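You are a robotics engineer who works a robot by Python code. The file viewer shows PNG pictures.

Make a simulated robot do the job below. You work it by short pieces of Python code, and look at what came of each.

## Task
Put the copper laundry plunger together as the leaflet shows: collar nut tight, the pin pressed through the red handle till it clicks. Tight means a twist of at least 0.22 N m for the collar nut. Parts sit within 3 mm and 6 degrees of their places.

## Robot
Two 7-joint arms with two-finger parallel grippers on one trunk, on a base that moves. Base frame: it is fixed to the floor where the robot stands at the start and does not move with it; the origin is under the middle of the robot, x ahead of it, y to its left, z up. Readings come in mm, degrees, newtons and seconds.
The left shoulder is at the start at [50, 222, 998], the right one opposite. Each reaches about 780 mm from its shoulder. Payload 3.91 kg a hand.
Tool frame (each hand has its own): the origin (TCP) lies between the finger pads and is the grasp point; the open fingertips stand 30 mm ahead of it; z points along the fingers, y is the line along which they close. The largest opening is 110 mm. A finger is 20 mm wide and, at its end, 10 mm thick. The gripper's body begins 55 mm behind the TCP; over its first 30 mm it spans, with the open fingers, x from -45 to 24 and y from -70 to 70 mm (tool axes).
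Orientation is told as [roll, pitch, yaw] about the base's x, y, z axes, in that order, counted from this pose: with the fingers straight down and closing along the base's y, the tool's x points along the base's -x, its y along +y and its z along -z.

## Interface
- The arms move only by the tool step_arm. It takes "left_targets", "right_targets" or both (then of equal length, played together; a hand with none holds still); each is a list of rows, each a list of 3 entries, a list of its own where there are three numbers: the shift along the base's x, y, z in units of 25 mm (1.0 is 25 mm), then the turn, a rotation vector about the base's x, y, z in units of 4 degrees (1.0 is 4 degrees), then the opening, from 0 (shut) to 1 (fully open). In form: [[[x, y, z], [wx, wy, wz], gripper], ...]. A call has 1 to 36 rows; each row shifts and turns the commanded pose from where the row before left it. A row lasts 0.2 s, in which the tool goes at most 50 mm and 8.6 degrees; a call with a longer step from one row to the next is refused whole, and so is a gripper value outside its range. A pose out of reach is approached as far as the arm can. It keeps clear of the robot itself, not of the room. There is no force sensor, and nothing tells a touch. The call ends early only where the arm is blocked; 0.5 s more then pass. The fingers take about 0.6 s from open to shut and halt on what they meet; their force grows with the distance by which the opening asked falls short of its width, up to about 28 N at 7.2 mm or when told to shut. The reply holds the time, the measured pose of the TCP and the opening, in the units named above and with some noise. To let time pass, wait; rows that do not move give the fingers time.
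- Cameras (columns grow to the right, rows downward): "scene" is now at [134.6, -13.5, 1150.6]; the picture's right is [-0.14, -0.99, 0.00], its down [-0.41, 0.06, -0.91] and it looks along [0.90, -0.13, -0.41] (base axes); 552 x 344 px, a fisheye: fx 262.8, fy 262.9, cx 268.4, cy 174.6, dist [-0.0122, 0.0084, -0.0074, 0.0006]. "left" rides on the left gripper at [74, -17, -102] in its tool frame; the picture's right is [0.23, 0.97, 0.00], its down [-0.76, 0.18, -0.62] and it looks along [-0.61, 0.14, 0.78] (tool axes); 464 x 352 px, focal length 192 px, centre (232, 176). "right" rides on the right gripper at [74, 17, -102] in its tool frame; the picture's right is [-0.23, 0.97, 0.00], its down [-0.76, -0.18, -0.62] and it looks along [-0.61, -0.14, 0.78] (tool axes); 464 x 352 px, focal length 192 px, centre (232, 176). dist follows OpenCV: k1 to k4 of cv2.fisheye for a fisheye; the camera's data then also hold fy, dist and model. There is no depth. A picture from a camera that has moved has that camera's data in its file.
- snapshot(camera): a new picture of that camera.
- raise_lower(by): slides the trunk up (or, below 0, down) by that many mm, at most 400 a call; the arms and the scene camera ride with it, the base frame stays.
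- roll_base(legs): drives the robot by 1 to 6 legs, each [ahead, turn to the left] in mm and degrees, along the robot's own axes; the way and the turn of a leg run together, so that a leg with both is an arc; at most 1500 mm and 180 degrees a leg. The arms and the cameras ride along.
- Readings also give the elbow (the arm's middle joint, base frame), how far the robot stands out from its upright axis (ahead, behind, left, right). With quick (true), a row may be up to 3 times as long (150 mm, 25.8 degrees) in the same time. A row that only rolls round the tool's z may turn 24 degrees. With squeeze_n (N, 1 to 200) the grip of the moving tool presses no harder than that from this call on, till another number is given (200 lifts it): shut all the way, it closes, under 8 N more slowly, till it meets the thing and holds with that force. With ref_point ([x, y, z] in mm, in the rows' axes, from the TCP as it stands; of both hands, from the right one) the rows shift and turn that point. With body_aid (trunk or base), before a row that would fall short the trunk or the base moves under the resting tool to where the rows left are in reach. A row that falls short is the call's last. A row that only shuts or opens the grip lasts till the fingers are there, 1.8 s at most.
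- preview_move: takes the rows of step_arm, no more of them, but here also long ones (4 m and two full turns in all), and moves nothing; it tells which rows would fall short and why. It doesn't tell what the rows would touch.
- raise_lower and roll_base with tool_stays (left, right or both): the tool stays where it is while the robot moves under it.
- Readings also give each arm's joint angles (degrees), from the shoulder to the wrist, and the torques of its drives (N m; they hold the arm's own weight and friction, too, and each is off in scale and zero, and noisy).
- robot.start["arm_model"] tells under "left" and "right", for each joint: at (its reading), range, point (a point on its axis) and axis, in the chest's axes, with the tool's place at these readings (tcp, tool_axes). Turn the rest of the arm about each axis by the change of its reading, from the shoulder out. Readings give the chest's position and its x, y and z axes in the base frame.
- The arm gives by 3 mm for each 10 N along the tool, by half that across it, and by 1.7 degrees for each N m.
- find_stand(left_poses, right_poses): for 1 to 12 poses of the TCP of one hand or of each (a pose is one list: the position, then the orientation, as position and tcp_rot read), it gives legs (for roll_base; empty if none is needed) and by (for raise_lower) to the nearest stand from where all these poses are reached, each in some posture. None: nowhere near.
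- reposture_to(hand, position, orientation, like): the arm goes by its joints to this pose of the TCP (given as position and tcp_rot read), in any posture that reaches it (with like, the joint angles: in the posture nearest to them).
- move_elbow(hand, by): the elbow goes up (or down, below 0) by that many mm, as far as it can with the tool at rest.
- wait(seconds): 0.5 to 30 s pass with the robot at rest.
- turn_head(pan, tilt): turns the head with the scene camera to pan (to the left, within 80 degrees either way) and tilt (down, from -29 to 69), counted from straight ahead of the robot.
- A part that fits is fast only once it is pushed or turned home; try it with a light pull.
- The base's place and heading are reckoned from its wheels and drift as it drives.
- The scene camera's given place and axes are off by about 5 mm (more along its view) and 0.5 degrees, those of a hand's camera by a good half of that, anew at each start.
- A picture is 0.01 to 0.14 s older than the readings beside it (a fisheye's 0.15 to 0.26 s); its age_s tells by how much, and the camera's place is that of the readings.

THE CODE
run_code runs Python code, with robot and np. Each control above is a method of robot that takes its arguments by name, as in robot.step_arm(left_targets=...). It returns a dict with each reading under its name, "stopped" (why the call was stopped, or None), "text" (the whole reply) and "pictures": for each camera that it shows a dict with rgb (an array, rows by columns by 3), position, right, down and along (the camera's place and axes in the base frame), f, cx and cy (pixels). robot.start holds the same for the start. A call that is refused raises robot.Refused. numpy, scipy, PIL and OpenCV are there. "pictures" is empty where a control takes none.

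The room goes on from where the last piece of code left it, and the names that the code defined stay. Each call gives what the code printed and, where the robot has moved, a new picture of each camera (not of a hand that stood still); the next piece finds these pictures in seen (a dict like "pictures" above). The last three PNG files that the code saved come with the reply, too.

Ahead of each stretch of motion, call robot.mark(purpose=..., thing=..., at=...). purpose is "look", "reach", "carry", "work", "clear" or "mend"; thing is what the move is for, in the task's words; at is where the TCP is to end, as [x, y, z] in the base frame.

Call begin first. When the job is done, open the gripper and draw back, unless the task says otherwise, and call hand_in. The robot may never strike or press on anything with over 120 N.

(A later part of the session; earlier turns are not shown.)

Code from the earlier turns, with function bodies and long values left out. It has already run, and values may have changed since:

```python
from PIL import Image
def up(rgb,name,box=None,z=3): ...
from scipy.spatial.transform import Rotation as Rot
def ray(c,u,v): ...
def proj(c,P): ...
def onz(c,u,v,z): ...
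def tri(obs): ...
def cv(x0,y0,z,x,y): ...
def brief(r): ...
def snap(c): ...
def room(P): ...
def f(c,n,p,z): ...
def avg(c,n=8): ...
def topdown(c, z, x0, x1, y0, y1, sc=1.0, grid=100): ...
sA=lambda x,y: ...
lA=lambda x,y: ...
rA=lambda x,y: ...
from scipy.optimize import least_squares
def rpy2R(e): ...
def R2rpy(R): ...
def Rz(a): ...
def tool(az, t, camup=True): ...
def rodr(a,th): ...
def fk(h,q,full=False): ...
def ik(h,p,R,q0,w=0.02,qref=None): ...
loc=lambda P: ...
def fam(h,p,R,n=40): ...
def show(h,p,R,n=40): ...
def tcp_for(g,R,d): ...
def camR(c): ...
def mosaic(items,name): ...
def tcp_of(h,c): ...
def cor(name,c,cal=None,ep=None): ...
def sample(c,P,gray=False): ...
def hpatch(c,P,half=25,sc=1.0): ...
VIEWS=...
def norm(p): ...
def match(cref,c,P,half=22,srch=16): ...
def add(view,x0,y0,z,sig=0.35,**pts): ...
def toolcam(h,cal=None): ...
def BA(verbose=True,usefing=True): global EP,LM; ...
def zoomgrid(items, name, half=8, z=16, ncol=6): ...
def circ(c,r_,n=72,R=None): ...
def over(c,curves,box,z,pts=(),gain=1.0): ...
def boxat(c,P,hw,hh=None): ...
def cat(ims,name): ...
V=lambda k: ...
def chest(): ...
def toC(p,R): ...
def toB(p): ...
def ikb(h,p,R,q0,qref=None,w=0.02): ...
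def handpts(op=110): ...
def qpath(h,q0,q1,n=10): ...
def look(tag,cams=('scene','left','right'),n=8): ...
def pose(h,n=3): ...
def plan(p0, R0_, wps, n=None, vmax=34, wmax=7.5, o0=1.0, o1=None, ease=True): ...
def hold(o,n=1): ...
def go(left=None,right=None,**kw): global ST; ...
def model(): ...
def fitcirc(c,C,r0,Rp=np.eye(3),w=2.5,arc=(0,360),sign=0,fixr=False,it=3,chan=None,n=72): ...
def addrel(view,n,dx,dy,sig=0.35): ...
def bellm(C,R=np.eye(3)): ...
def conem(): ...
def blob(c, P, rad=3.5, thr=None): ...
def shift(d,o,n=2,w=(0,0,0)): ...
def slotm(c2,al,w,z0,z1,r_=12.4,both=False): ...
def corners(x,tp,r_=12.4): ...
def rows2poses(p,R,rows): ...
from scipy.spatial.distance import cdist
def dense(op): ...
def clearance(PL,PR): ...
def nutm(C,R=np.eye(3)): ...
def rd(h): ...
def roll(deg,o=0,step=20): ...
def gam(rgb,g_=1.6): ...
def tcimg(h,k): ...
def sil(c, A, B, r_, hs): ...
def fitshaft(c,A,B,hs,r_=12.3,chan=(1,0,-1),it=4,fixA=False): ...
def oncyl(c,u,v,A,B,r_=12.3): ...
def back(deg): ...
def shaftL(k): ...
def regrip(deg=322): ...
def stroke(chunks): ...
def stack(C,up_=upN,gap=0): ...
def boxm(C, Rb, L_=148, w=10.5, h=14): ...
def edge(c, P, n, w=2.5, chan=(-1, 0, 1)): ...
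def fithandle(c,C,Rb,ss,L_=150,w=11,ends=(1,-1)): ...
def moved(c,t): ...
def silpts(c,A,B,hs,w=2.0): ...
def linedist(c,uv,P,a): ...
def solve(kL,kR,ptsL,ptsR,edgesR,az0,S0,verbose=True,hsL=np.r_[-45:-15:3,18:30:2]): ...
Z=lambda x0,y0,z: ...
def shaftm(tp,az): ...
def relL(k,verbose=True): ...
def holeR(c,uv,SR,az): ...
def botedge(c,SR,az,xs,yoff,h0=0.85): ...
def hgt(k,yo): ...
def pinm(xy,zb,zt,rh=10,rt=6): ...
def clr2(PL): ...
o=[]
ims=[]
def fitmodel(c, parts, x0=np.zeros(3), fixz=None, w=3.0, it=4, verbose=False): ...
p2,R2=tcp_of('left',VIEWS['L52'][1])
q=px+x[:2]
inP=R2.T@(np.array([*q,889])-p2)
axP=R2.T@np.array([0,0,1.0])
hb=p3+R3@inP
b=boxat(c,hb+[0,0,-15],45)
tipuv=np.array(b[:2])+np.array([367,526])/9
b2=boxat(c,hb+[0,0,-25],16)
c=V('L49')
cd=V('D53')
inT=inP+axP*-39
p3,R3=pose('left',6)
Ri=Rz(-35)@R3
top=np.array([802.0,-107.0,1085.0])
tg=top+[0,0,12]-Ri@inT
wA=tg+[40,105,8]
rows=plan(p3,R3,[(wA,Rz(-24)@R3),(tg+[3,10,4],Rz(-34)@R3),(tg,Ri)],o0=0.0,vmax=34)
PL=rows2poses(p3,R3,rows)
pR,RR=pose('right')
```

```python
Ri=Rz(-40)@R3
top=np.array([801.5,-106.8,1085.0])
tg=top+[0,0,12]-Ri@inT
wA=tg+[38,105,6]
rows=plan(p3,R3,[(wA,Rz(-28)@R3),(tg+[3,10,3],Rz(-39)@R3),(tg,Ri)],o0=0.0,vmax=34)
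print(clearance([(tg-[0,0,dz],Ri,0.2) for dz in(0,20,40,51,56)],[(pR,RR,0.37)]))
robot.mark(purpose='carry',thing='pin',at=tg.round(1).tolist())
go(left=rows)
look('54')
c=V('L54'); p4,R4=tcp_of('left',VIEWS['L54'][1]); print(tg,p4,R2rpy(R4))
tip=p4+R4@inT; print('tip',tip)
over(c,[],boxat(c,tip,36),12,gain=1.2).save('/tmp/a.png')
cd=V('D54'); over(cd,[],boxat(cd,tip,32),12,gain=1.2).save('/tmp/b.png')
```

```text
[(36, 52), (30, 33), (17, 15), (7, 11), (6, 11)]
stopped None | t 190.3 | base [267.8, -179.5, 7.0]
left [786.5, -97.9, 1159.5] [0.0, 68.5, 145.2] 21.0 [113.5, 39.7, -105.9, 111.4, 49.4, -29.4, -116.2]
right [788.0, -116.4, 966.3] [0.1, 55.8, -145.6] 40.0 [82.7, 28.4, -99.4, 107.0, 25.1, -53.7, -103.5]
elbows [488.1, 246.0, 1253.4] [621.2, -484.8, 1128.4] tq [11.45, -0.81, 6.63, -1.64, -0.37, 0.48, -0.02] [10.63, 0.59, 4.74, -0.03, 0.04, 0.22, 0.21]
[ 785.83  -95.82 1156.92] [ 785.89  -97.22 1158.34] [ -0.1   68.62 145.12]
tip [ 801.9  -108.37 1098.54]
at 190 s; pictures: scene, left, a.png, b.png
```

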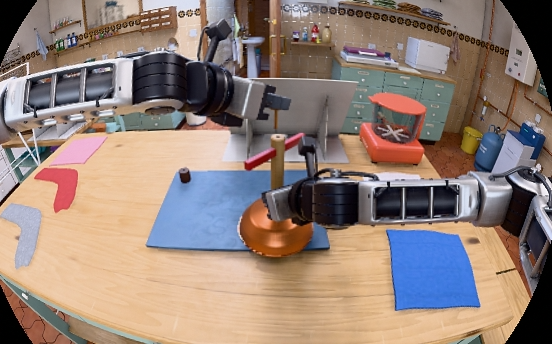

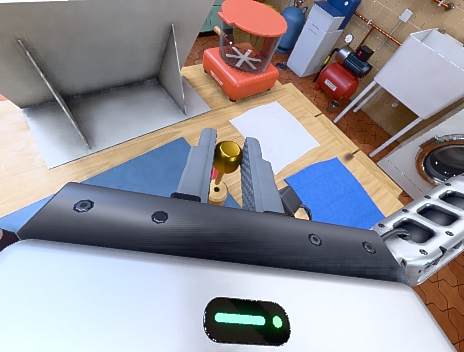

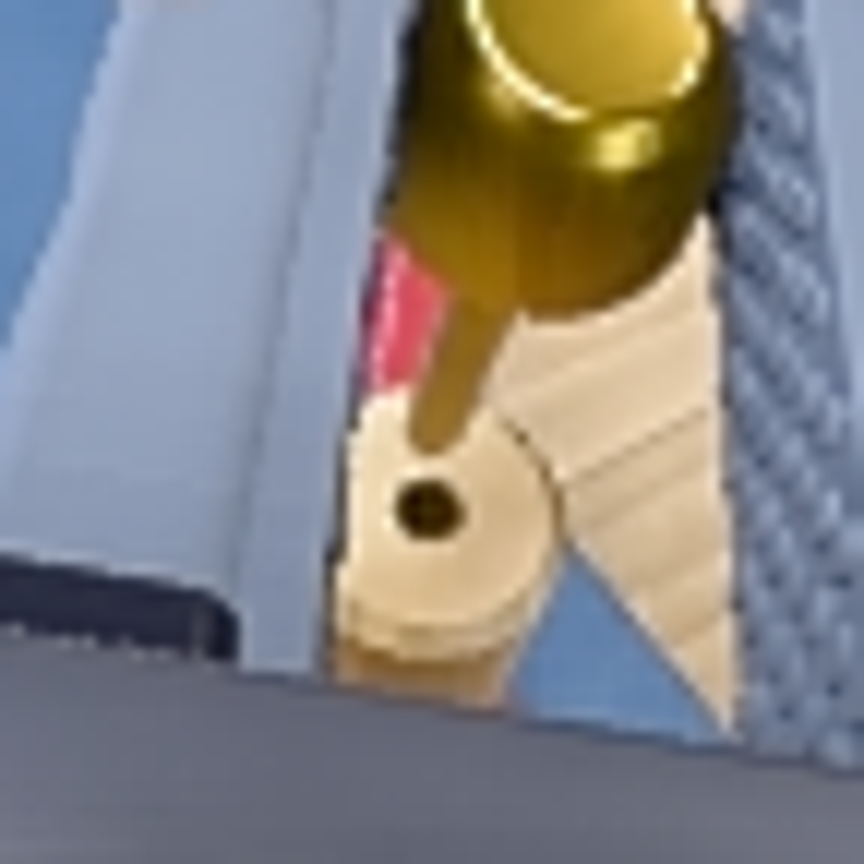

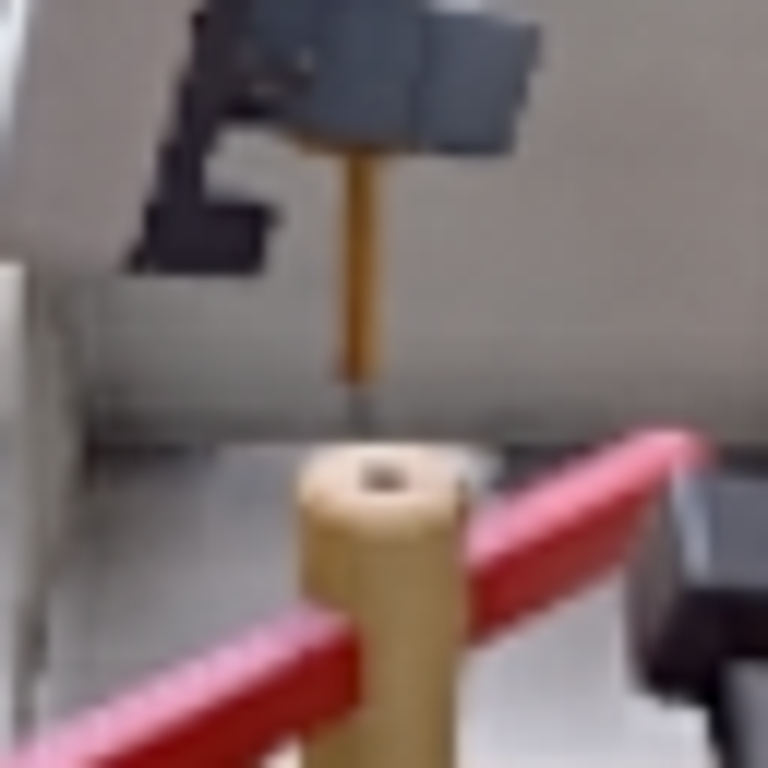

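```python
c=V('L54'); cd=V('D54'); bl=np.array(boxat(c,tip,36)[:2]); bd=np.array(boxat(cd,tip,32)[:2])
def centroid(c,uv,r,sign=-1):
    g=c['rgb'].astype(float).sum(2); u0,v0=uv; U,Vv=np.meshgrid(np.arange(g.shape[1])+.5,np.arange(g.shape[0])+.5)
    for _ in range(3):
        d=np.hypot(U-u0,Vv-v0); bg=np.median(g[(d>r)&(d<r+1.2)]); w=np.clip(sign*(g-bg),0,None)*(d<=r)
        u0,v0=(w*U).sum()/w.sum(),(w*Vv).sum()/w.sum()
    return np.array([u0,v0])
hL=centroid(c,bl+np.array([430,510])/12,3.8); hD=centroid(cd,bd+np.array([380,478])/12,2.2)
tL=bl+np.array([433,440])/12; tD=bd+np.array([356,380])/12
H,e=tri([(c,*hL),(cd,*hD)]); T,e2=tri([(c,*tL),(cd,*tD)]); print(hL,hD,H,e,T,e2,'H-T',H-T)
print('model tip px',proj(c,tip),tL,proj(cd,tip),tD)
# shank centre line in the scene picture
g=cd['rgb'].astype(float); ch=g[...,0]-g[...,2]
for v in range(int(bd[1]+13),int(bd[1]+34)):
    u=np.arange(int(tD[0])-4,int(tD[0])+5); w=np.clip(ch[v,u]-np.median(ch[v,[u[0]-1,u[0],u[-1],u[-1]+1]]),0,None); 
    lum=g[v,u].sum(1); wl=np.clip(np.median(lum[[0,1,-2,-1]])-lum,0,None)
    print(v+.5,round((w*(u+.5)).sum()/w.sum(),2),round(w.sum()),round((wl*(u+.5)).sum()/wl.sum(),2),round(wl.sum()))
print([proj(cd,tip+[0,0,z]).round(2) for z in(0,10,20,30,39)])
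A_=dense(22)@Ri.T+tg-[0,0,53]; B_=dense(40)@RR.T+pR; D=cdist(A_,B_); i,j=np.unravel_index(D.argmin(),D.shape); print(D.min(),dense(22)[i],dense(40)[j],A_[i],B_[j])
```

```text
[216.82 189.54] [277.98 136.94] [ 800.29 -108.25 1085.94] [array([-0.6,  0.7]), array([ 0.5, -0.2])] [ 799.38 -104.7  1102.54] [array([-1.1,  1.3]), array([ 0.8, -0.4])] H-T [  0.91  -3.55 -16.59]
model tip px [217.53 183.28] [217.08 183.67] [278.78 129.86] [275.67 128.67]
110.5 275.84 152 276.37 611
111.5 276.23 194 276.12 581
112.5 276.24 200 276.03 530
113.5 276.23 206 275.99 520
114.5 276.13 212 275.95 533
115.5 276.12 224 275.93 536
116.5 276.09 234 275.88 521
117.5 276.11 236 275.88 486
118.5 276.17 251 275.83 468
119.5 276.15 254 275.69 466
120.5 276.12 255 275.61 452
121.5 276.13 256 275.57 475
122.5 276.13 250 275.62 472
123.5 276.13 252 275.64 477
124.5 276.13 248 275.67 458
125.5 276.12 252 275.61 436
126.5 276.09 239 275.53 464
127.5 276.06 210 275.46 465
128.5 275.99 148 275.44 386
129.5 276.09 69 275.89 143
130.5 276.38 13 275.91 165
[array([278.78, 129.86]), array([278.87, 124.63]), array([278.97, 119.31]), array([279.07, 113.89]), array([279.16, 108.94])]
6.26042625249937 [-10.    28.   -18.57] [ 97. -32. -95.] [ 752.62 -106.77 1101.49] [ 748.21 -103.44 1098.55]
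at 190 s; pictures: none, as the robot has not moved
```

```python
d=np.array([0.9,-3.7,-12.5])
robot.mark(purpose='carry',thing='pin',at=(p4+d).round(1).tolist())
go(left=[[[d[0]*a/25,d[1]*a/25,d[2]*b/25],[0,0,0],0.0] for a,b in((0.5,0.3),(0.35,0.4),(0.15,0.3))])
look('55',cams=('scene','left'),n=10)
c=V('L55'); p5,R5=tcp_of('left',VIEWS['L55'][1]); print(p5-p4,R2rpy(R5))
tip=p5+R5@inT; cd=V('D55')
bl=np.array(boxat(c,tip,18)); bd=np.array(boxat(cd,tip,18)); print(bl,bd)
cat([over(c,[],tuple(bl),20,gain=1.1),over(cd,[],tuple(bd),20,gain=1.1)],'/tmp/a.png')
```

```text
stopped None | t 191.4 | base [267.8, -179.5, 7.0]
left [787.1, -100.6, 1146.0] [-0.1, 68.5, 145.1] 21.0 [110.8, 39.1, -105.1, 111.6, 45.5, -30.2, -114.1]
right [788.0, -116.4, 966.3] [0.1, 55.8, -145.6] 40.0 [82.7, 28.4, -99.4, 107.0, 25.1, -53.7, -103.5]
elbows [492.6, 245.8, 1245.4] [621.2, -484.8, 1128.4] tq [11.1, -0.58, 6.59, -1.42, -0.38, 0.45, -0.05] [10.73, 0.23, 4.36, -0.08, 0.09, 0.08, 0.14]
[  0.12  -4.56 -12.96] [ -0.19  68.58 144.97]
[199 165 235 201] [263 118 299 154]
at 191 s; pictures: scene, left, a.png
```

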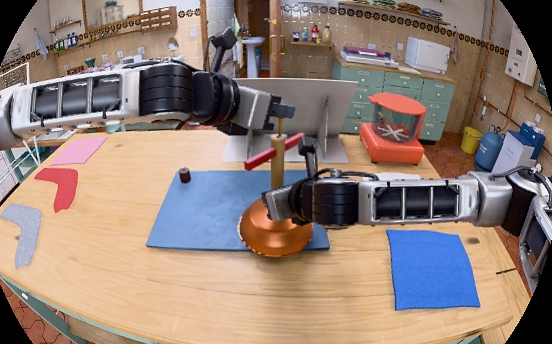

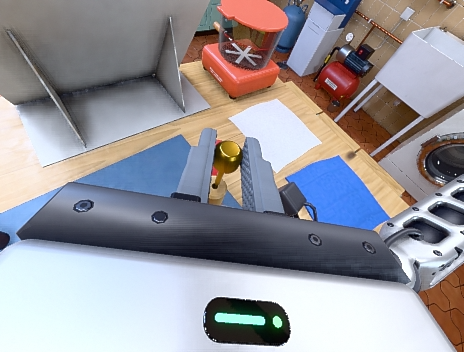

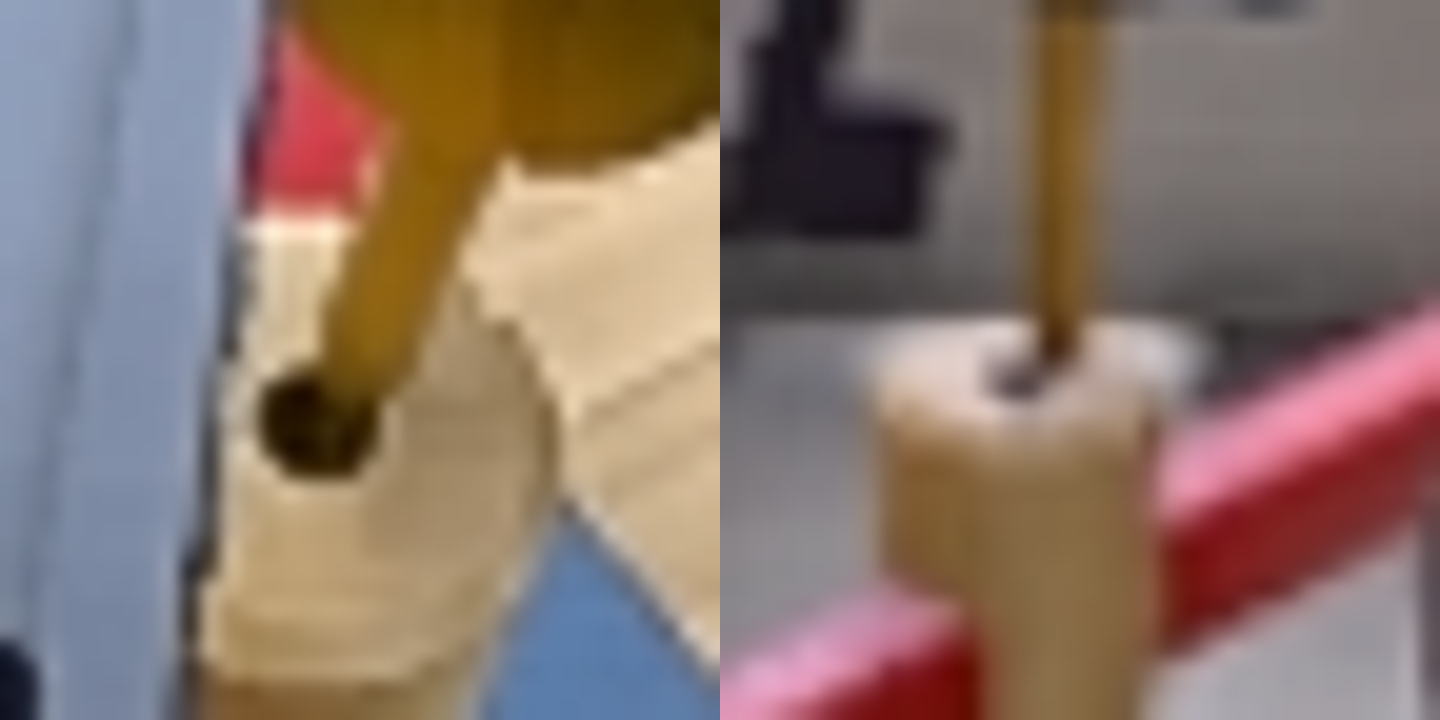

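```python
from scipy.ndimage import map_coordinates, gaussian_filter
def match(a,b,box,g0=(0,0)):
    A=gaussian_filter(a.astype(float).mean(2),0.6);B=gaussian_filter(b.astype(float).mean(2),0.6)
    U,W=np.meshgrid(np.arange(box[0],box[2]),np.arange(box[1],box[3])); t=A[W,U]
    def r(x):
        s=map_coordinates(B,[W+x[1],U+x[0]],order=3); return ((s-s.mean())/s.std()-(t-t.mean())/t.std()).ravel()
    o=least_squares(r,g0,loss='soft_l1',f_scale=0.3); return o.x.round(2),round(float(np.sqrt(np.mean(o.fun**2))),3)
a,b=VIEWS['D54'][1]['rgb'],VIEWS['D55'][1]['rgb']
print('finger',match(a,b,(262,94,295,113),(3,6)))
print('body',match(a,b,(232,84,268,118),(3,6)))
print('shaft',match(a,b,(266,140,292,165)))
print('bg',match(a,b,(300,75,360,125)))
print('pred',proj(V('D55'),p5)-proj(V('D54'),p4))
cat([over(V(k),[],(245,88,305,158),11) for k in('D54','D55')],'/tmp/a.png')
```

```text
finger (array([5.65, 8.58]), 0.356)
body (array([ 6.  , 10.19]), 0.195)
shaft (array([ 0.03, -0.01]), 0.052)
bg (array([-0.02, -0.  ]), 0.052)
pred [2.86 7.7 ]
at 191 s; pictures: a.png
```

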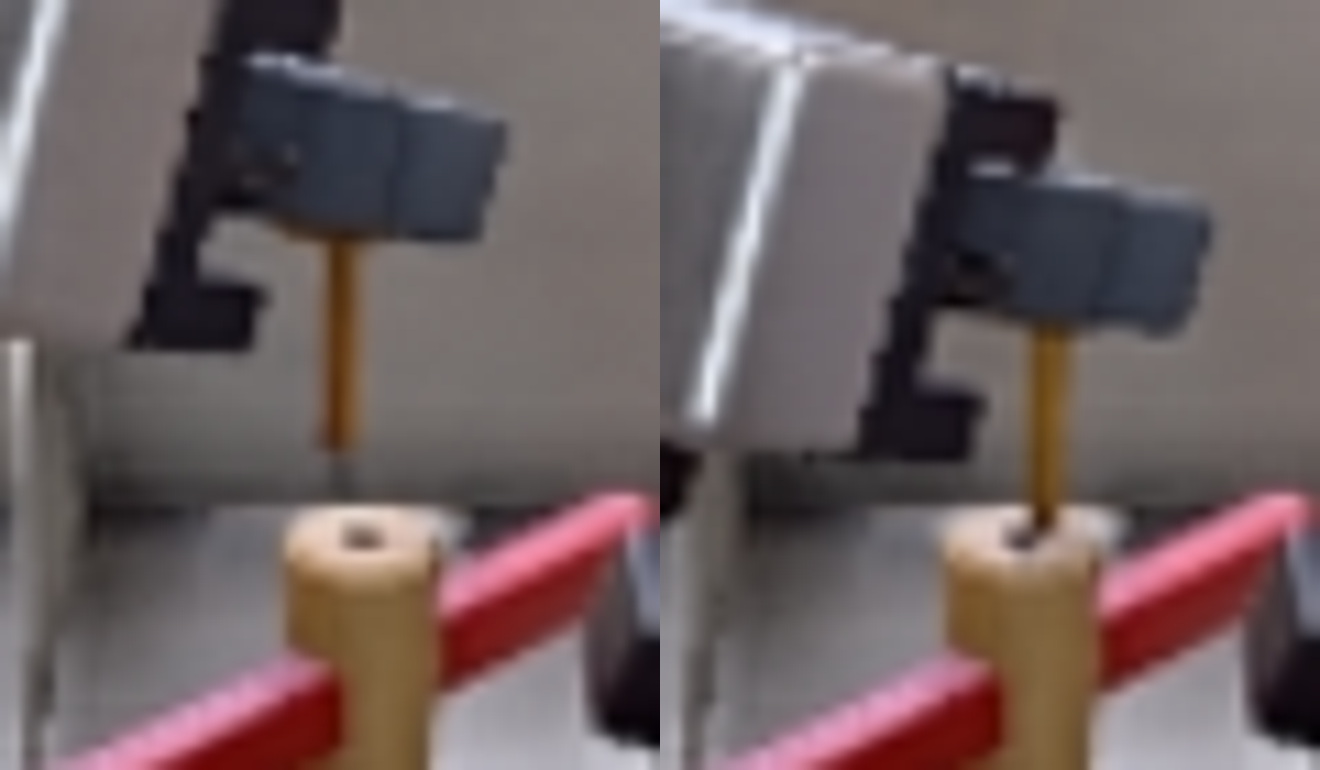

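```python
def rel(c,cd,hL,tL,hD,tD,H0=np.array([800.3,-108.2,1085.9])):
    # offset T-H from pixel differences in both cameras
    def r(x): return np.r_[(proj(c,H0+x)-proj(c,H0)-(np.array(tL)-hL))*1.5,proj(cd,H0+x)-proj(cd,H0)-(np.array(tD)-hD)]
    o=least_squares(r,[0,0,3.]); return o.x.round(2),o.fun.round(2)
c=V('L55'); cd=V('D55')
print(rel(V('L54'),V('D54'),hL,tL,hD,tD))
for tDv in(135.8,136.3,136.8):
    print(rel(c,cd,np.array([215.0,186.25]),tL,hD,[279.9,tDv]))
g=cd['rgb'].astype(float); ch=g[...,0]-g[...,2]
for v in range(119,139):
    u=np.arange(276,285); w=np.clip(ch[v,u]-np.median(ch[v,[u[0]-1,u[0],u[-1],u[-1]+1]]),0,None); 
    lum=g[v,u].sum(1); wl=np.clip(np.median(lum[[0,1,-2,-1]])-lum,0,None)
    print(v+.5,round((w*(u+.5)).sum()/w.sum(),2),round(w.sum()),round((wl*(u+.5)).sum()/wl.sum(),2),round(wl.sum()))
a,b=VIEWS['L54'][1]['rgb'],VIEWS['L55'][1]['rgb']
print('pin in hand',match(a,b,(214,140,244,182)))
```

```text
(array([-0.69,  3.03, 16.82]), array([-0.18,  0.2 ,  0.68, -0.35]))
(array([ 1.07, -2.57,  1.57]), array([ 0.1 , -0.11, -0.36,  0.19]))
(array([ 1.41, -2.87,  0.63]), array([ 0.05, -0.06, -0.18,  0.09]))
(array([ 1.74, -3.16, -0.31]), array([-0.,  0.,  0., -0.]))
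119.5 280.39 256 280.21 508
120.5 280.39 280 280.15 466
121.5 280.35 281 280.14 462
122.5 280.28 287 280.15 446
123.5 280.23 294 280.14 440
124.5 280.18 294 280.01 408
125.5 280.18 288 279.83 328
126.5 280.15 282 279.81 336
127.5 280.15 274 279.83 338
128.5 280.16 264 279.85 302
129.5 280.18 266 279.55 261
130.5 280.18 270 279.62 228
131.5 280.15 274 279.56 203
132.5 280.12 267 279.27 142
133.5 280.14 229 280.24 234
134.5 280.16 178 280.4 1174
135.5 280.17 133 279.77 1160
136.5 280.61 74 279.0 868
137.5 282.12 36 278.14 399
138.5 283.02 29 283.72 176
pin in hand (array([-0.01, -0.02]), 0.165)
at 191 s; pictures: none, as the robot has not moved
```

```python
d=np.array([-1.3,2.6,0.6])
robot.mark(purpose='carry',thing='pin',at=(p5+d).round(1).tolist())
go(left=shift(d,0.0,2))
def peek(tag):
    look(tag,cams=('scene','left'),n=10)
    c=V('L'+tag); p,R=tcp_of('left',VIEWS['L'+tag][1]); cd=V('D'+tag); print('tcp',p,R2rpy(R))
    cat([over(c,[],(199,165,235,201),20,gain=1.1),over(cd,[],(263,118,299,154),20,gain=1.1)],'/tmp/a.png')
    print('pin in hand',match(VIEWS['L54'][1]['rgb'],VIEWS['L'+tag][1]['rgb'],(218,142,240,172)))
    print('shaft in scene',match(VIEWS['D54'][1]['rgb'],VIEWS['D'+tag][1]['rgb'],(266,143,292,175)))
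    return p,R
p6,R6=peek('56')
print('finger',match(VIEWS['D55'][1]['rgb'],VIEWS['D56'][1]['rgb'],(268,102,298,122)))
```

```text
stopped None | t 192.0 | base [267.8, -179.5, 7.0]
left [786.3, -97.2, 1145.9] [0.1, 68.5, 145.3] 21.0 [111.0, 39.8, -105.3, 112.0, 45.8, -29.9, -114.4]
right [788.0, -116.4, 966.3] [0.1, 55.8, -145.6] 40.0 [82.7, 28.4, -99.4, 107.0, 25.1, -53.7, -103.5]
elbows [492.1, 246.6, 1247.8] [621.2, -484.8, 1128.4] tq [11.6, -0.27, 6.75, -1.25, -0.34, 0.46, -0.02] [10.6, 0.66, 4.84, 0.21, -0.11, 0.24, 0.19]
tcp [ 784.5   -97.47 1144.93] [  0.13  68.59 145.27]
pin in hand (array([-0.  ,  0.01]), 0.057)
shaft in scene (array([-0.01, -0.  ]), 0.032)
finger (array([-1.97,  0.12]), 0.261)
at 192 s; pictures: scene, left, a.png
```

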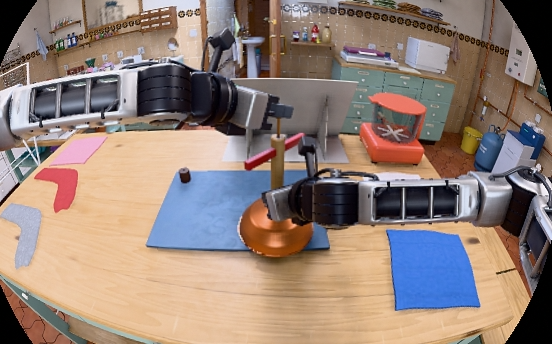

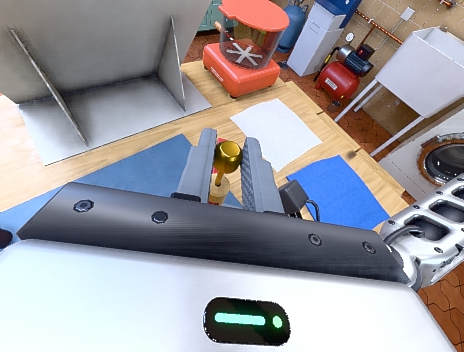

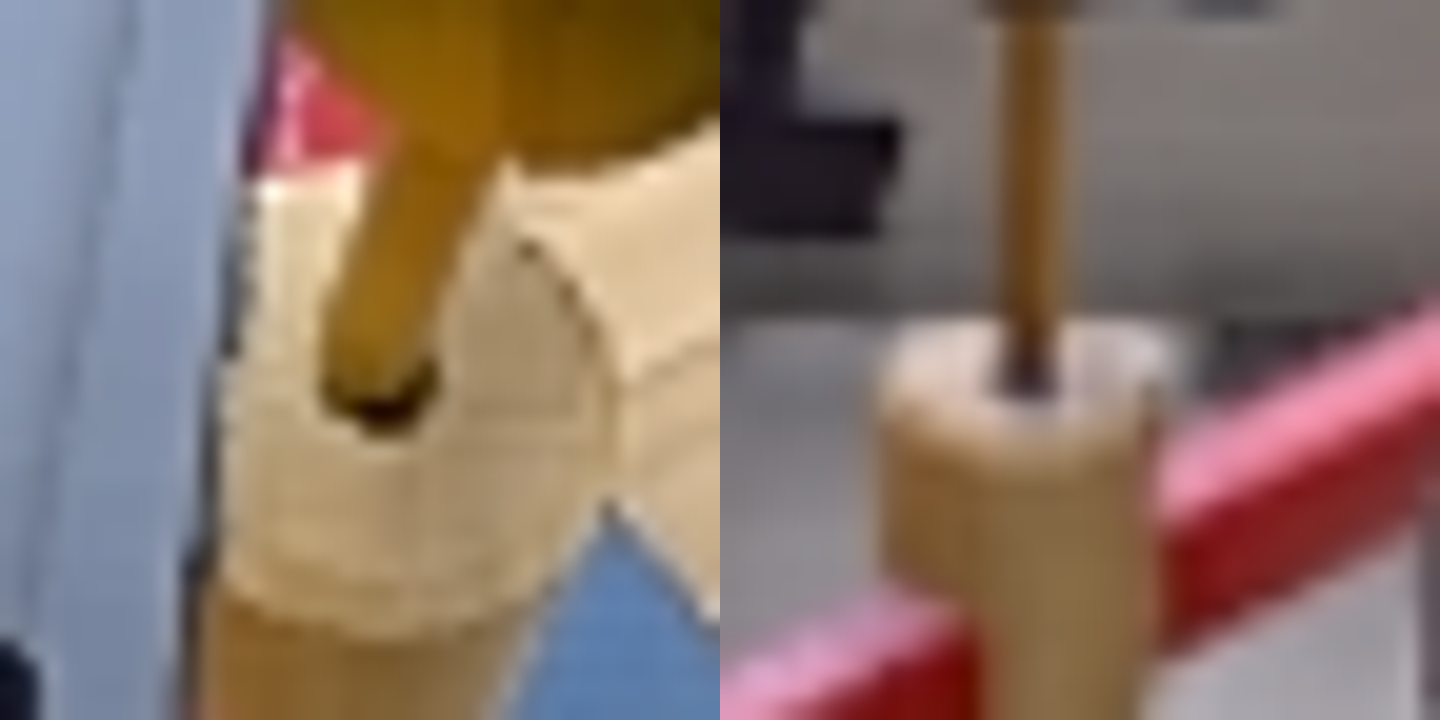

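```python
rt=np.array([np.cos(np.radians(235)),np.sin(np.radians(235)),0])
robot.mark(purpose='work',thing='pin',at=(p6+[0,0,-40]).round(1).tolist())
rows=[[((rt*a+[0,0,-b])/25).tolist(),[0,0,0],0.0] for a,b in((0.3,1.5),(0.0,2),(0,2.5),(0,3),(0,2))]
go(left=rows)
p7,R7=peek('57'); print(p7-p6)
print('finger',match(VIEWS['D56'][1]['rgb'],VIEWS['D57'][1]['rgb'],(266,102,296,122),(0,6)))
```

```text
stopped None | t 193.3 | base [267.8, -179.5, 7.0]
left [786.3, -97.2, 1135.9] [0.1, 68.5, 145.3] 21.0 [108.9, 40.0, -104.8, 112.5, 42.7, -30.3, -113.0]
right [788.0, -116.4, 966.3] [0.1, 55.7, -145.6] 40.0 [82.7, 28.4, -99.4, 107.0, 25.1, -53.7, -103.5]
elbows [491.1, 247.3, 1237.6] [621.2, -484.8, 1128.4] tq [10.92, -0.24, 7.45, -0.95, -0.46, 0.28, 0.02] [10.53, 0.59, 4.55, 0.36, 0.01, 0.19, 0.17]
tcp [ 784.99  -98.4  1133.43] [  0.05  68.6  145.24]
pin in hand (array([-0.02,  0.01]), 0.049)
shaft in scene (array([-0.02, -0.01]), 0.059)
[  0.49  -0.93 -11.49]
finger (array([-0.58,  5.43]), 0.269)
at 193 s; pictures: scene, left, a.png
```

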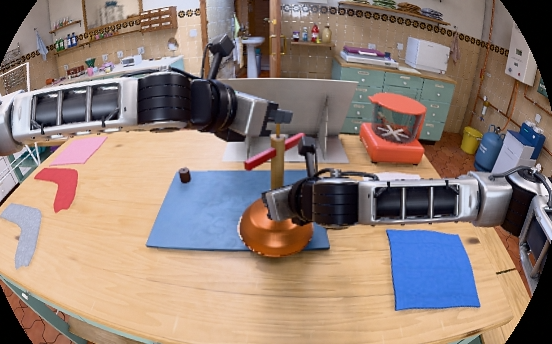

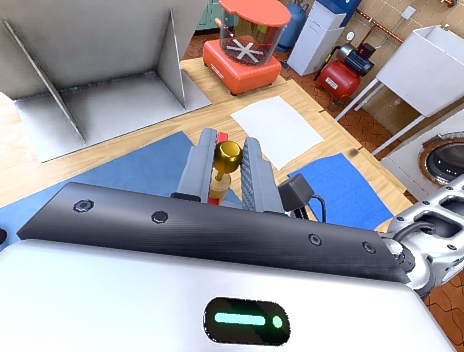

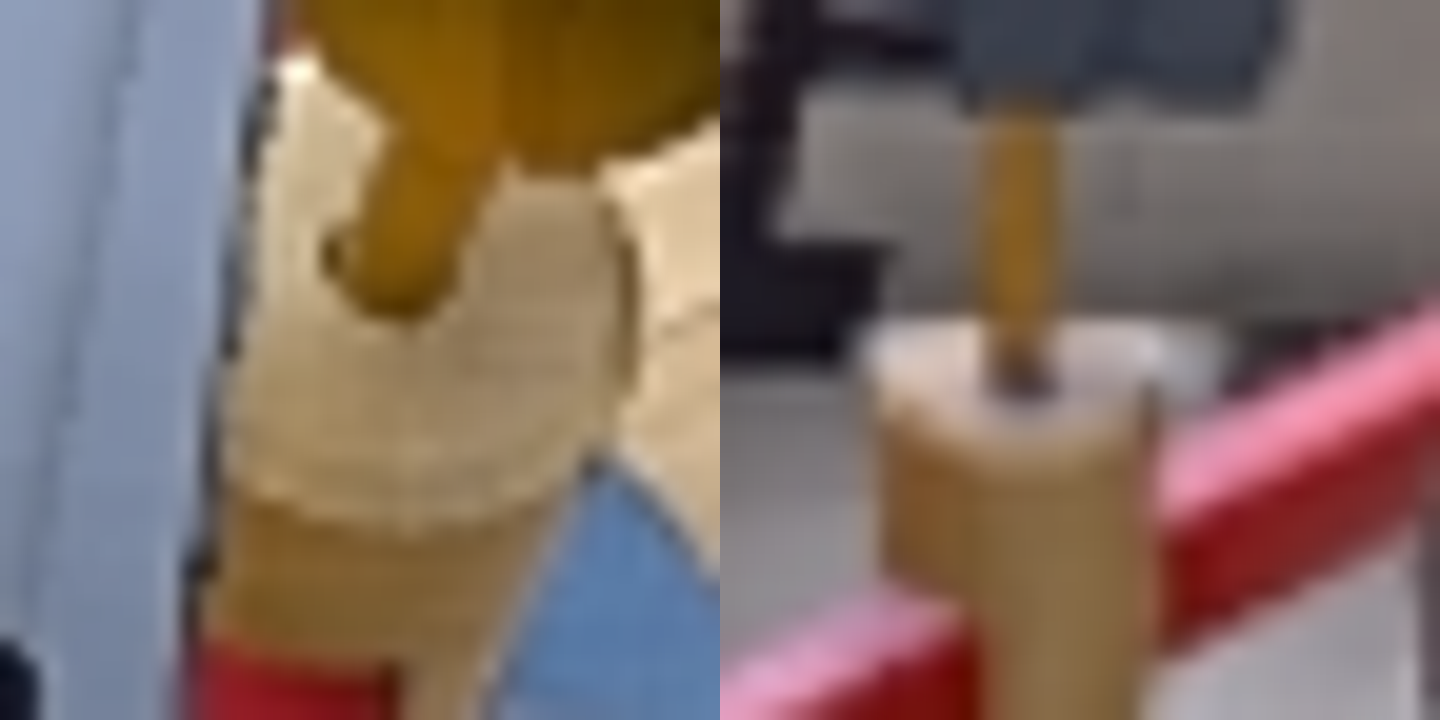

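```python
rows=[[[0,0,-b/25],[0,0,0],0.0] for b in(2,3,3,3,3,2)]
go(left=rows)
p8,R8=peek('58'); print(p8-p7)
print('finger',match(VIEWS['D57'][1]['rgb'],VIEWS['D58'][1]['rgb'],(266,107,295,124),(0,9)))
print('handle',match(VIEWS['D54'][1]['rgb'],VIEWS['D58'][1]['rgb'],(241,155,266,175)))
```

```text
stopped None | t 194.8 | base [267.8, -179.5, 7.0]
left [785.9, -97.3, 1122.4] [-0.7, 69.0, 144.6] 21.0 [105.8, 40.3, -103.9, 112.9, 38.3, -30.7, -111.4]
right [788.0, -116.5, 966.3] [0.1, 55.8, -145.6] 40.0 [82.6, 28.4, -99.4, 106.9, 25.1, -53.6, -103.5]
elbows [496.1, 251.4, 1225.5] [621.2, -484.8, 1128.4] tq [7.82, -0.73, 3.66, 0.72, 0.15, -0.04, 0.12] [10.36, -0.37, 4.99, 0.23, -0.06, 0.11, 0.17]
tcp [ 784.25  -97.87 1123.23] [ -0.92  69.1  144.38]
pin in hand (array([-0.02, -0.02]), 0.08)
shaft in scene (array([0.06, 0.07]), 0.302)
[ -0.74   0.53 -10.21]
finger (array([0.72, 7.91]), 0.456)
handle (array([0.07, 0.03]), 0.069)
at 195 s; pictures: scene, left, a.png
```

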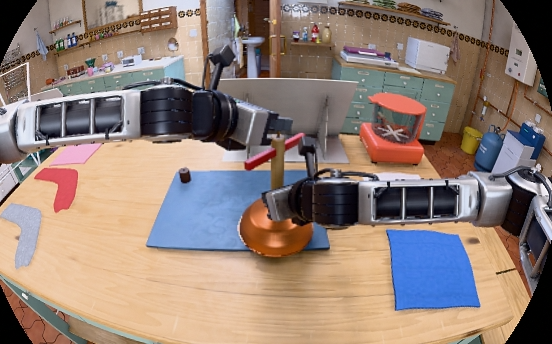

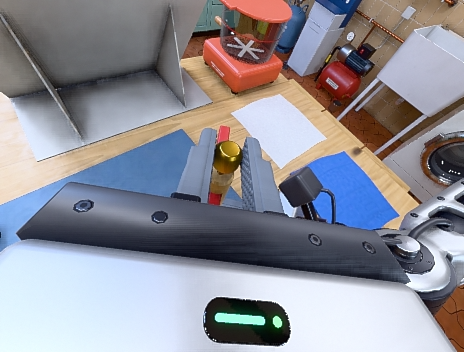

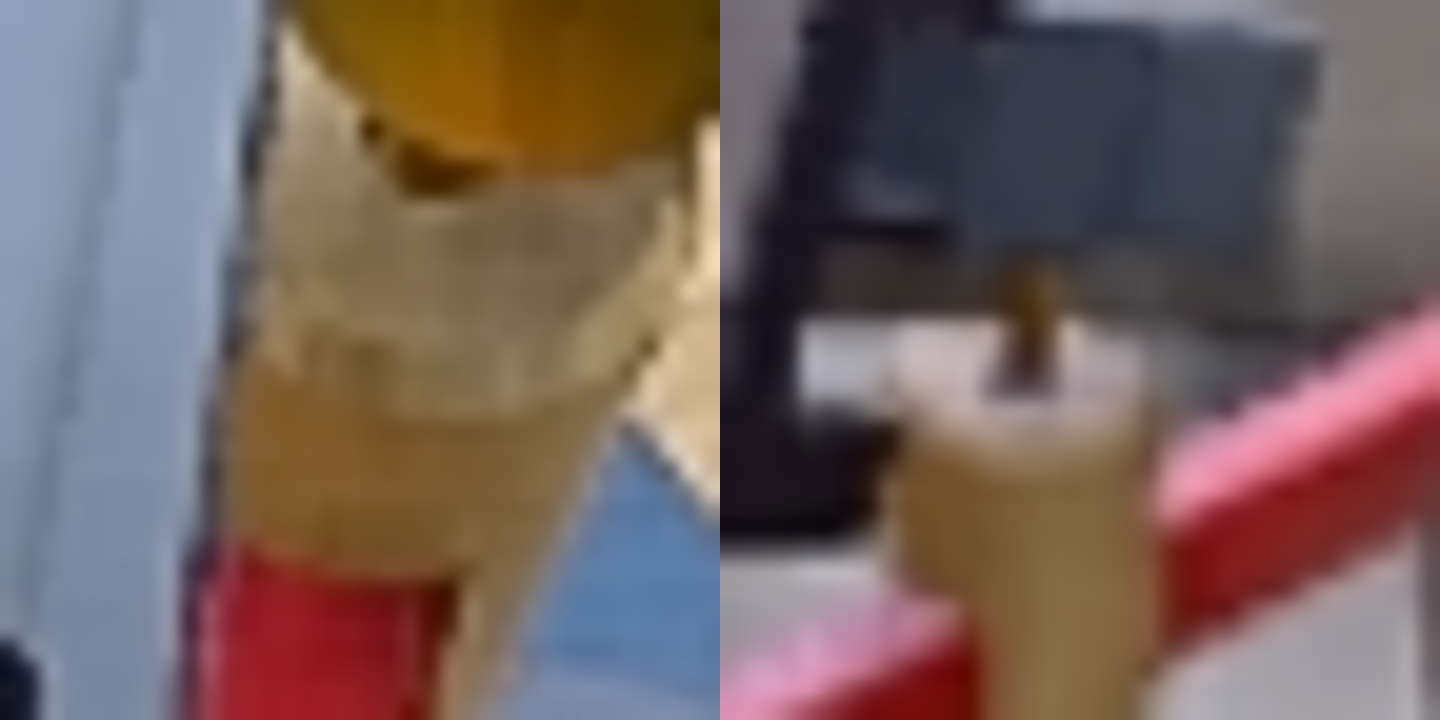

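```python
look('58',cams=('right',),n=10)
im=Image.fromarray(VIEWS['R58'][1]['rgb']); im.resize((928,704),Image.BICUBIC).save('/tmp/r.png')
c=V('L58'); over(c,[],(185,115,265,215),9,gain=1.2).save('/tmp/a.png')
cd=V('D54'); over(cd,[],(238,125,312,178),14,gain=1.1).save('/tmp/b.png')
```

```text
at 195 s; pictures: r.png, a.png, b.png
```

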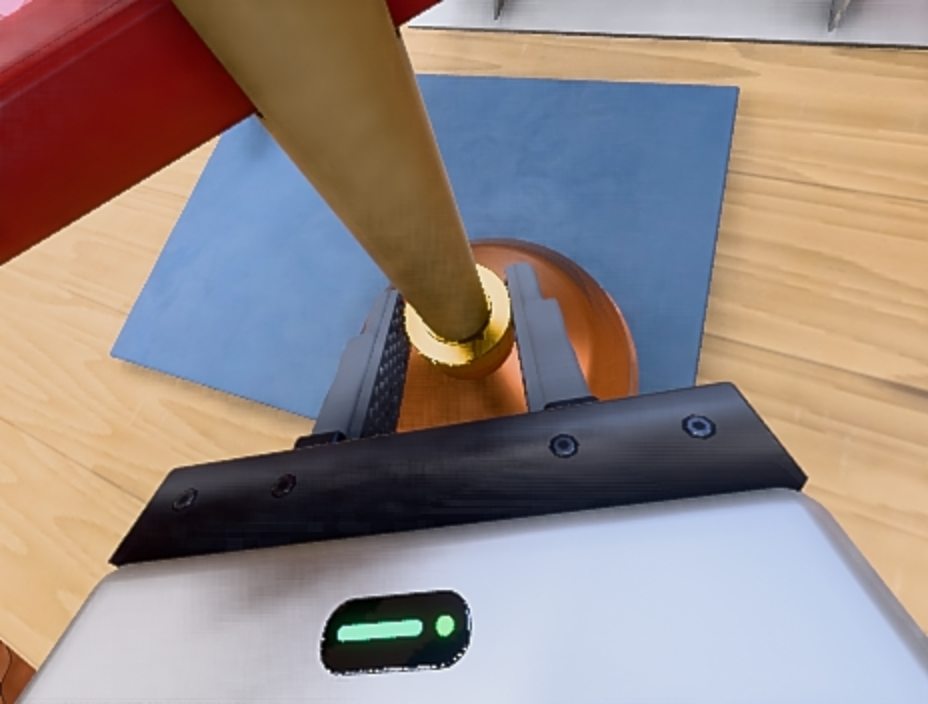

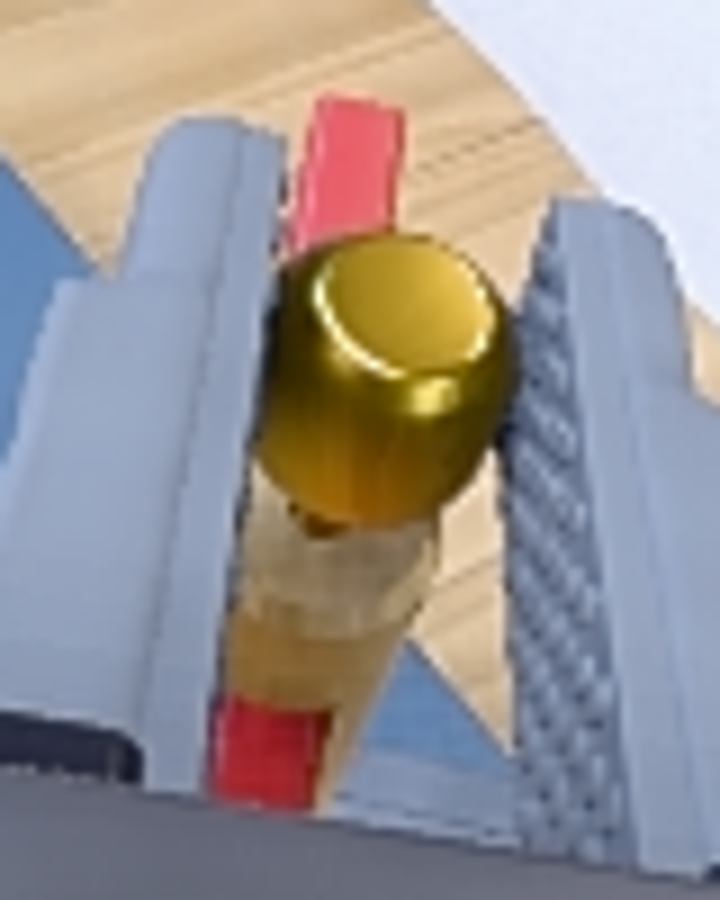

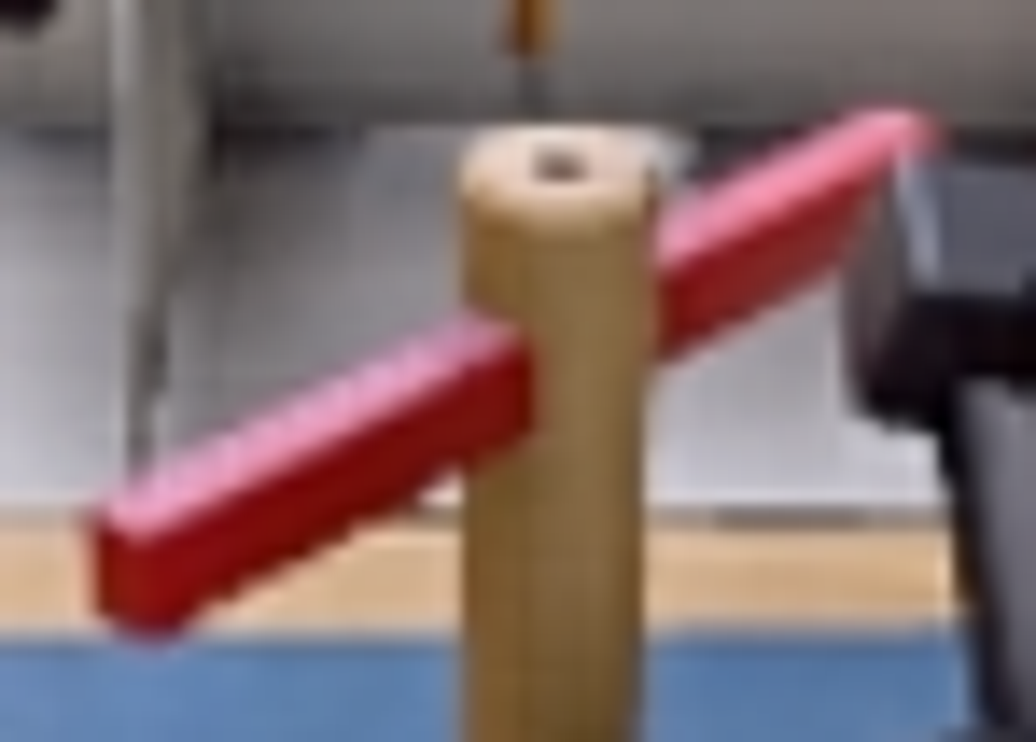

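```python
G=lambda k:VIEWS[k][1]['rgb']
for k in('D48','D50','D53','D54','D57','D58'):
    print(k,'far end',match(G('D49'),G(k),(290,130,303,141)),'shaft',match(G('D49'),G(k),(279,158,290,180)))
for k in('D50','D53','D57','D58'): print(k,'near end',match(G('D54'),G(k),(241,157,256,174)))
print('R shaft',match(G('R49'),G('R58'),(150,60,240,170)), 'R handle tex',match(G('R49'),G('R58'),(70,15,105,55)),'R54->58',match(G('R54'),G('R58'),(10,15,105,70)),match(G('R54'),G('R58'),(150,60,240,170)))
ims=[]
for k in('R49','R54','R58'):
    a=G(k)[0:110,0:230].astype(float); ims.append(Image.fromarray(np.clip(255*(a/255)**(1/1.7),0,255).astype(np.uint8)).resize((1150,550),Image.BICUBIC))
o=Image.new('RGB',(1150,1650)); [o.paste(i,(0,550*n)) for n,i in enumerate(ims)]; o.save('/tmp/a.png')
```

```text
Traceback (most recent call last):
  File "code114", line 3, in <module>
    print(k,'far end',match(G('D49'),G(k),(290,130,303,141)),'shaft',match(G('D49'),G(k),(279,158,290,180)))
                                     ~^^^
  File "code114", line 1, in <lambda>
    G=lambda k:VIEWS[k][1]['rgb']
               ~~~~~^^^
KeyError: 'D48'
at 195 s; pictures: none, as the robot has not moved
```

```python
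for k in('D47','D50','D53','D54','D57','D58'):
    print(k,'far end',match(G('D49'),G(k),(290,130,303,141)),'shaft',match(G('D49'),G(k),(279,158,290,180)))
for k in('D50','D53','D57','D58'): print(k,'near end',match(G('D54'),G(k),(241,157,256,174)))
print('R shaft',match(G('R49'),G('R58'),(150,60,240,170)), 'R handle tex',match(G('R49'),G('R58'),(70,15,105,55)),'R54->58',match(G('R54'),G('R58'),(10,15,105,70)),match(G('R54'),G('R58'),(150,60,240,170)))
ims=[]
for k in('R49','R54','R58'):
    a=G(k)[0:100,0:230].astype(float); ims.append(Image.fromarray(np.clip(255*(a/255)**(1/1.7),0,255).astype(np.uint8)).resize((1150,500),Image.BICUBIC))
o=Image.new('RGB',(1150,1500)); [o.paste(i,(0,500*n)) for n,i in enumerate(ims)]; o.save('/tmp/a.png')
```

```text
D47 far end (array([-0.04,  0.09]), 0.135) shaft (array([-0.01, -0.01]), 0.035)
D50 far end (array([-0.21,  1.96]), 0.389) shaft (array([0.01, 0.92]), 0.146)
D53 far end (array([-0.23,  2.  ]), 0.413) shaft (array([0.  , 0.94]), 0.153)
D54 far end (array([-0.03,  0.92]), 0.468) shaft (array([-0.02,  0.06]), 0.057)
D57 far end (array([0.17, 0.85]), 0.474) shaft (array([-0.01,  0.07]), 0.064)
D58 far end (array([0.2 , 0.89]), 0.461) shaft (array([0.01, 0.06]), 0.11)
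D50 near end (array([0.15, 1.18]), 0.159)
D53 near end (array([0.19, 1.2 ]), 0.187)
D57 near end (array([-0.03, -0.  ]), 0.035)
D58 near end (array([0.07, 0.04]), 0.085)
R shaft (array([-0. , -0.1]), 0.078) R handle tex (array([5.25, 6.31]), 0.514) R54->58 (array([-0.12, -0.2 ]), 0.1) (array([-0.01, -0.04]), 0.048)
at 195 s; pictures: a.png
```

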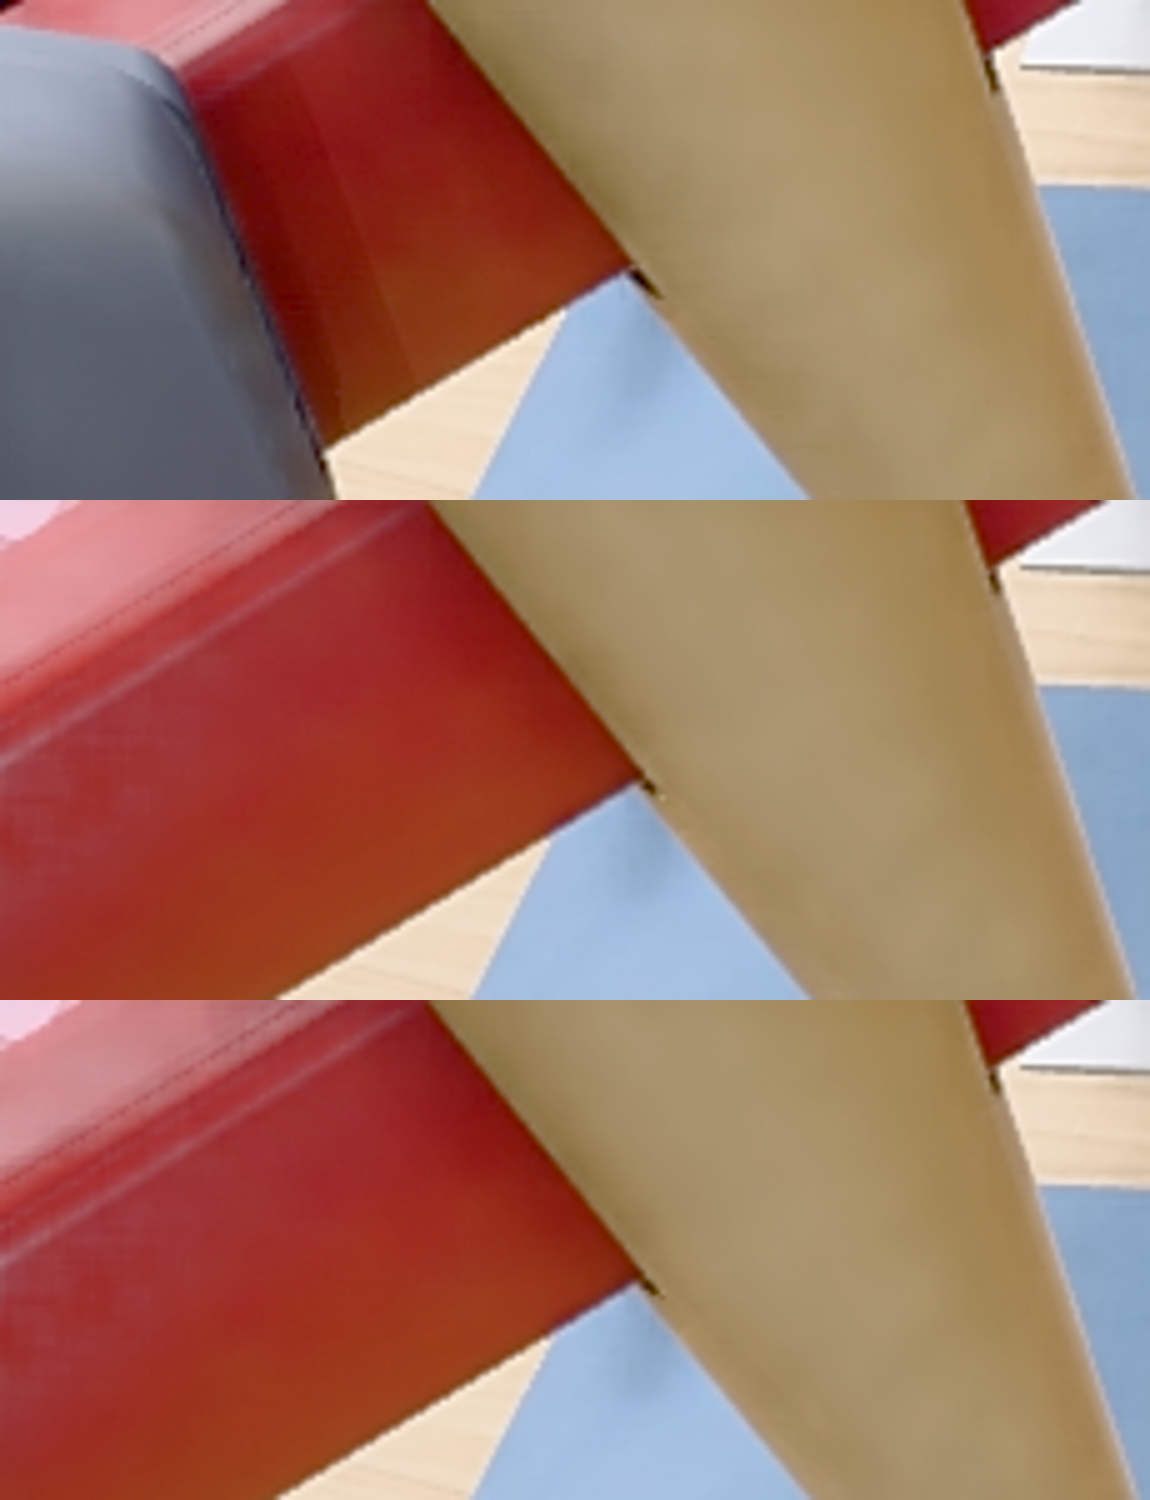

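```python
import cv2
from scipy.spatial import ConvexHull
def hullmask(c,P,box,S=8):
    uv=(proj(c,P)-box[:2])*S-0.5; m=np.zeros(((box[3]-box[1])*S,(box[2]-box[0])*S),np.uint8)
    h=uv[ConvexHull(uv).vertices]; cv2.fillConvexPoly(m,np.round(h*16).astype(np.int32),255,cv2.LINE_AA,4); return m/255.
def boxpts(C,az,pitch=0,L_=148,w=11.2,h=15,r=1.0):
    Rb=Rz(az)@Rot.from_euler('y',pitch,degrees=True).as_matrix(); P=[]
    for a in(-1,1):
        for b_ in(-1,1):
            for z in(-1,1):
                for k in range(3):
                    e=np.array([L_/2,w/2,h/2])-r; e[k]+=r; P.append(C+Rb@(e*[a,b_,z]))
    return np.array(P)
def fithandle(k,show=False):
    cd=V(k); box=np.array([238,126,310,180]); S=8
    im=cd['rgb'][box[1]:box[3],box[0]:box[2]].astype(float)
    red=(im[...,0]-im[...,1])
    hD_=centroid(cd,proj(cd,[801.5,-107.5,1085]),2.2) if k in('D50','D51','D52','D53','D54') else hD
    H_=onz(cd,*hD_,1085)
    sh=hullmask(cd,np.r_[circ(H_,14.5),circ(H_-[0,0,120],14.5)],box,S)
    dn=lambda m:m.reshape(m.shape[0]//S,S,-1,S).mean((1,3))
    ok=dn(sh)<0.01; U,W=np.meshgrid(np.arange(box[0],box[2]),np.arange(box[1],box[3]))
    ok&=~((U>=298)&(W>=hD_[1]-1.2)); 
    y=np.clip(red,0,75)/75
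    def model(x):
        C=H_+Rz(-35)@[x[0],x[1],0]+[0,0,-27.7+x[2]]
        return gaussian_filter(dn(hullmask(cd,boxpts(C,-35+x[3],0,148+x[4]),box,S)),0.8)
    near=gaussian_filter(model(np.zeros(5)),1.5)>0.05
    f=lambda x:np.r_[(np.clip(model(x)*x[5],0,1)-y)[ok&near],x[1]*0.3,x[2]*0.3]
    o=least_squares(f,[0,0,0,0,0,1.3],diff_step=None,x_scale=1,jac=lambda x:np.stack([(f(x+e*0.2)-f(x-e*0.2))/0.4 for e in np.eye(6)],1),loss='soft_l1',f_scale=0.15)
    if show: over(cd,boxm(H_+Rz(-35)@[o.x[0],o.x[1],0]+[0,0,-20.2+o.x[2]],Rz(-35+o.x[3]),148+o.x[4],11.2,15)+[circ(H_,12.3)],tuple(box),14).save('/tmp/a.png')
    return hD_.round(2),o.x.round(2),round(float(np.sqrt(np.mean(o.fun**2))),3)
for k in('D50','D51','D53','D54','D56','D57'): print(k,fithandle(k,k=='D54'))
for k in('L47','L48','L49'):
    try: relL(k)
    except Exception as e: print(e)
```

```text
D50 (array([278.08, 137.79]), array([-1.2 , -0.08,  1.57,  0.54,  2.62,  1.48]), 0.146)
D51 (array([278.19, 137.83]), array([-1.21, -0.01,  1.72,  0.57,  2.96,  1.47]), 0.146)
D53 (array([278.23, 138.09]), array([-1.31,  0.09,  2.24,  0.57,  2.29,  1.46]), 0.147)
D54 (array([277.98, 136.94]), array([-1.1 ,  0.08,  1.81,  1.13,  5.03,  1.22]), 0.145)
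D56 (array([277.98, 136.94]), array([-2.  , -1.01,  2.73,  1.21,  4.24,  1.2 ]), 0.149)
D57 (array([277.98, 136.94]), array([-2.54, -1.72,  3.32,  1.2 ,  3.8 ,  1.19]), 0.15)
L47 top hole [ 0.05 -0.73 19.35] 2.92 0.08 chamfer [-0.   -0.66 17.35]
L48 top hole [-0.02 -0.76 19.35] 2.94 0.09 chamfer [-0.11 -0.66 17.35]
L49 top hole [-0.03 -0.76 19.35] 2.93 0.09 chamfer [-0.12 -0.65 17.35]
at 195 s; pictures: a.png
```

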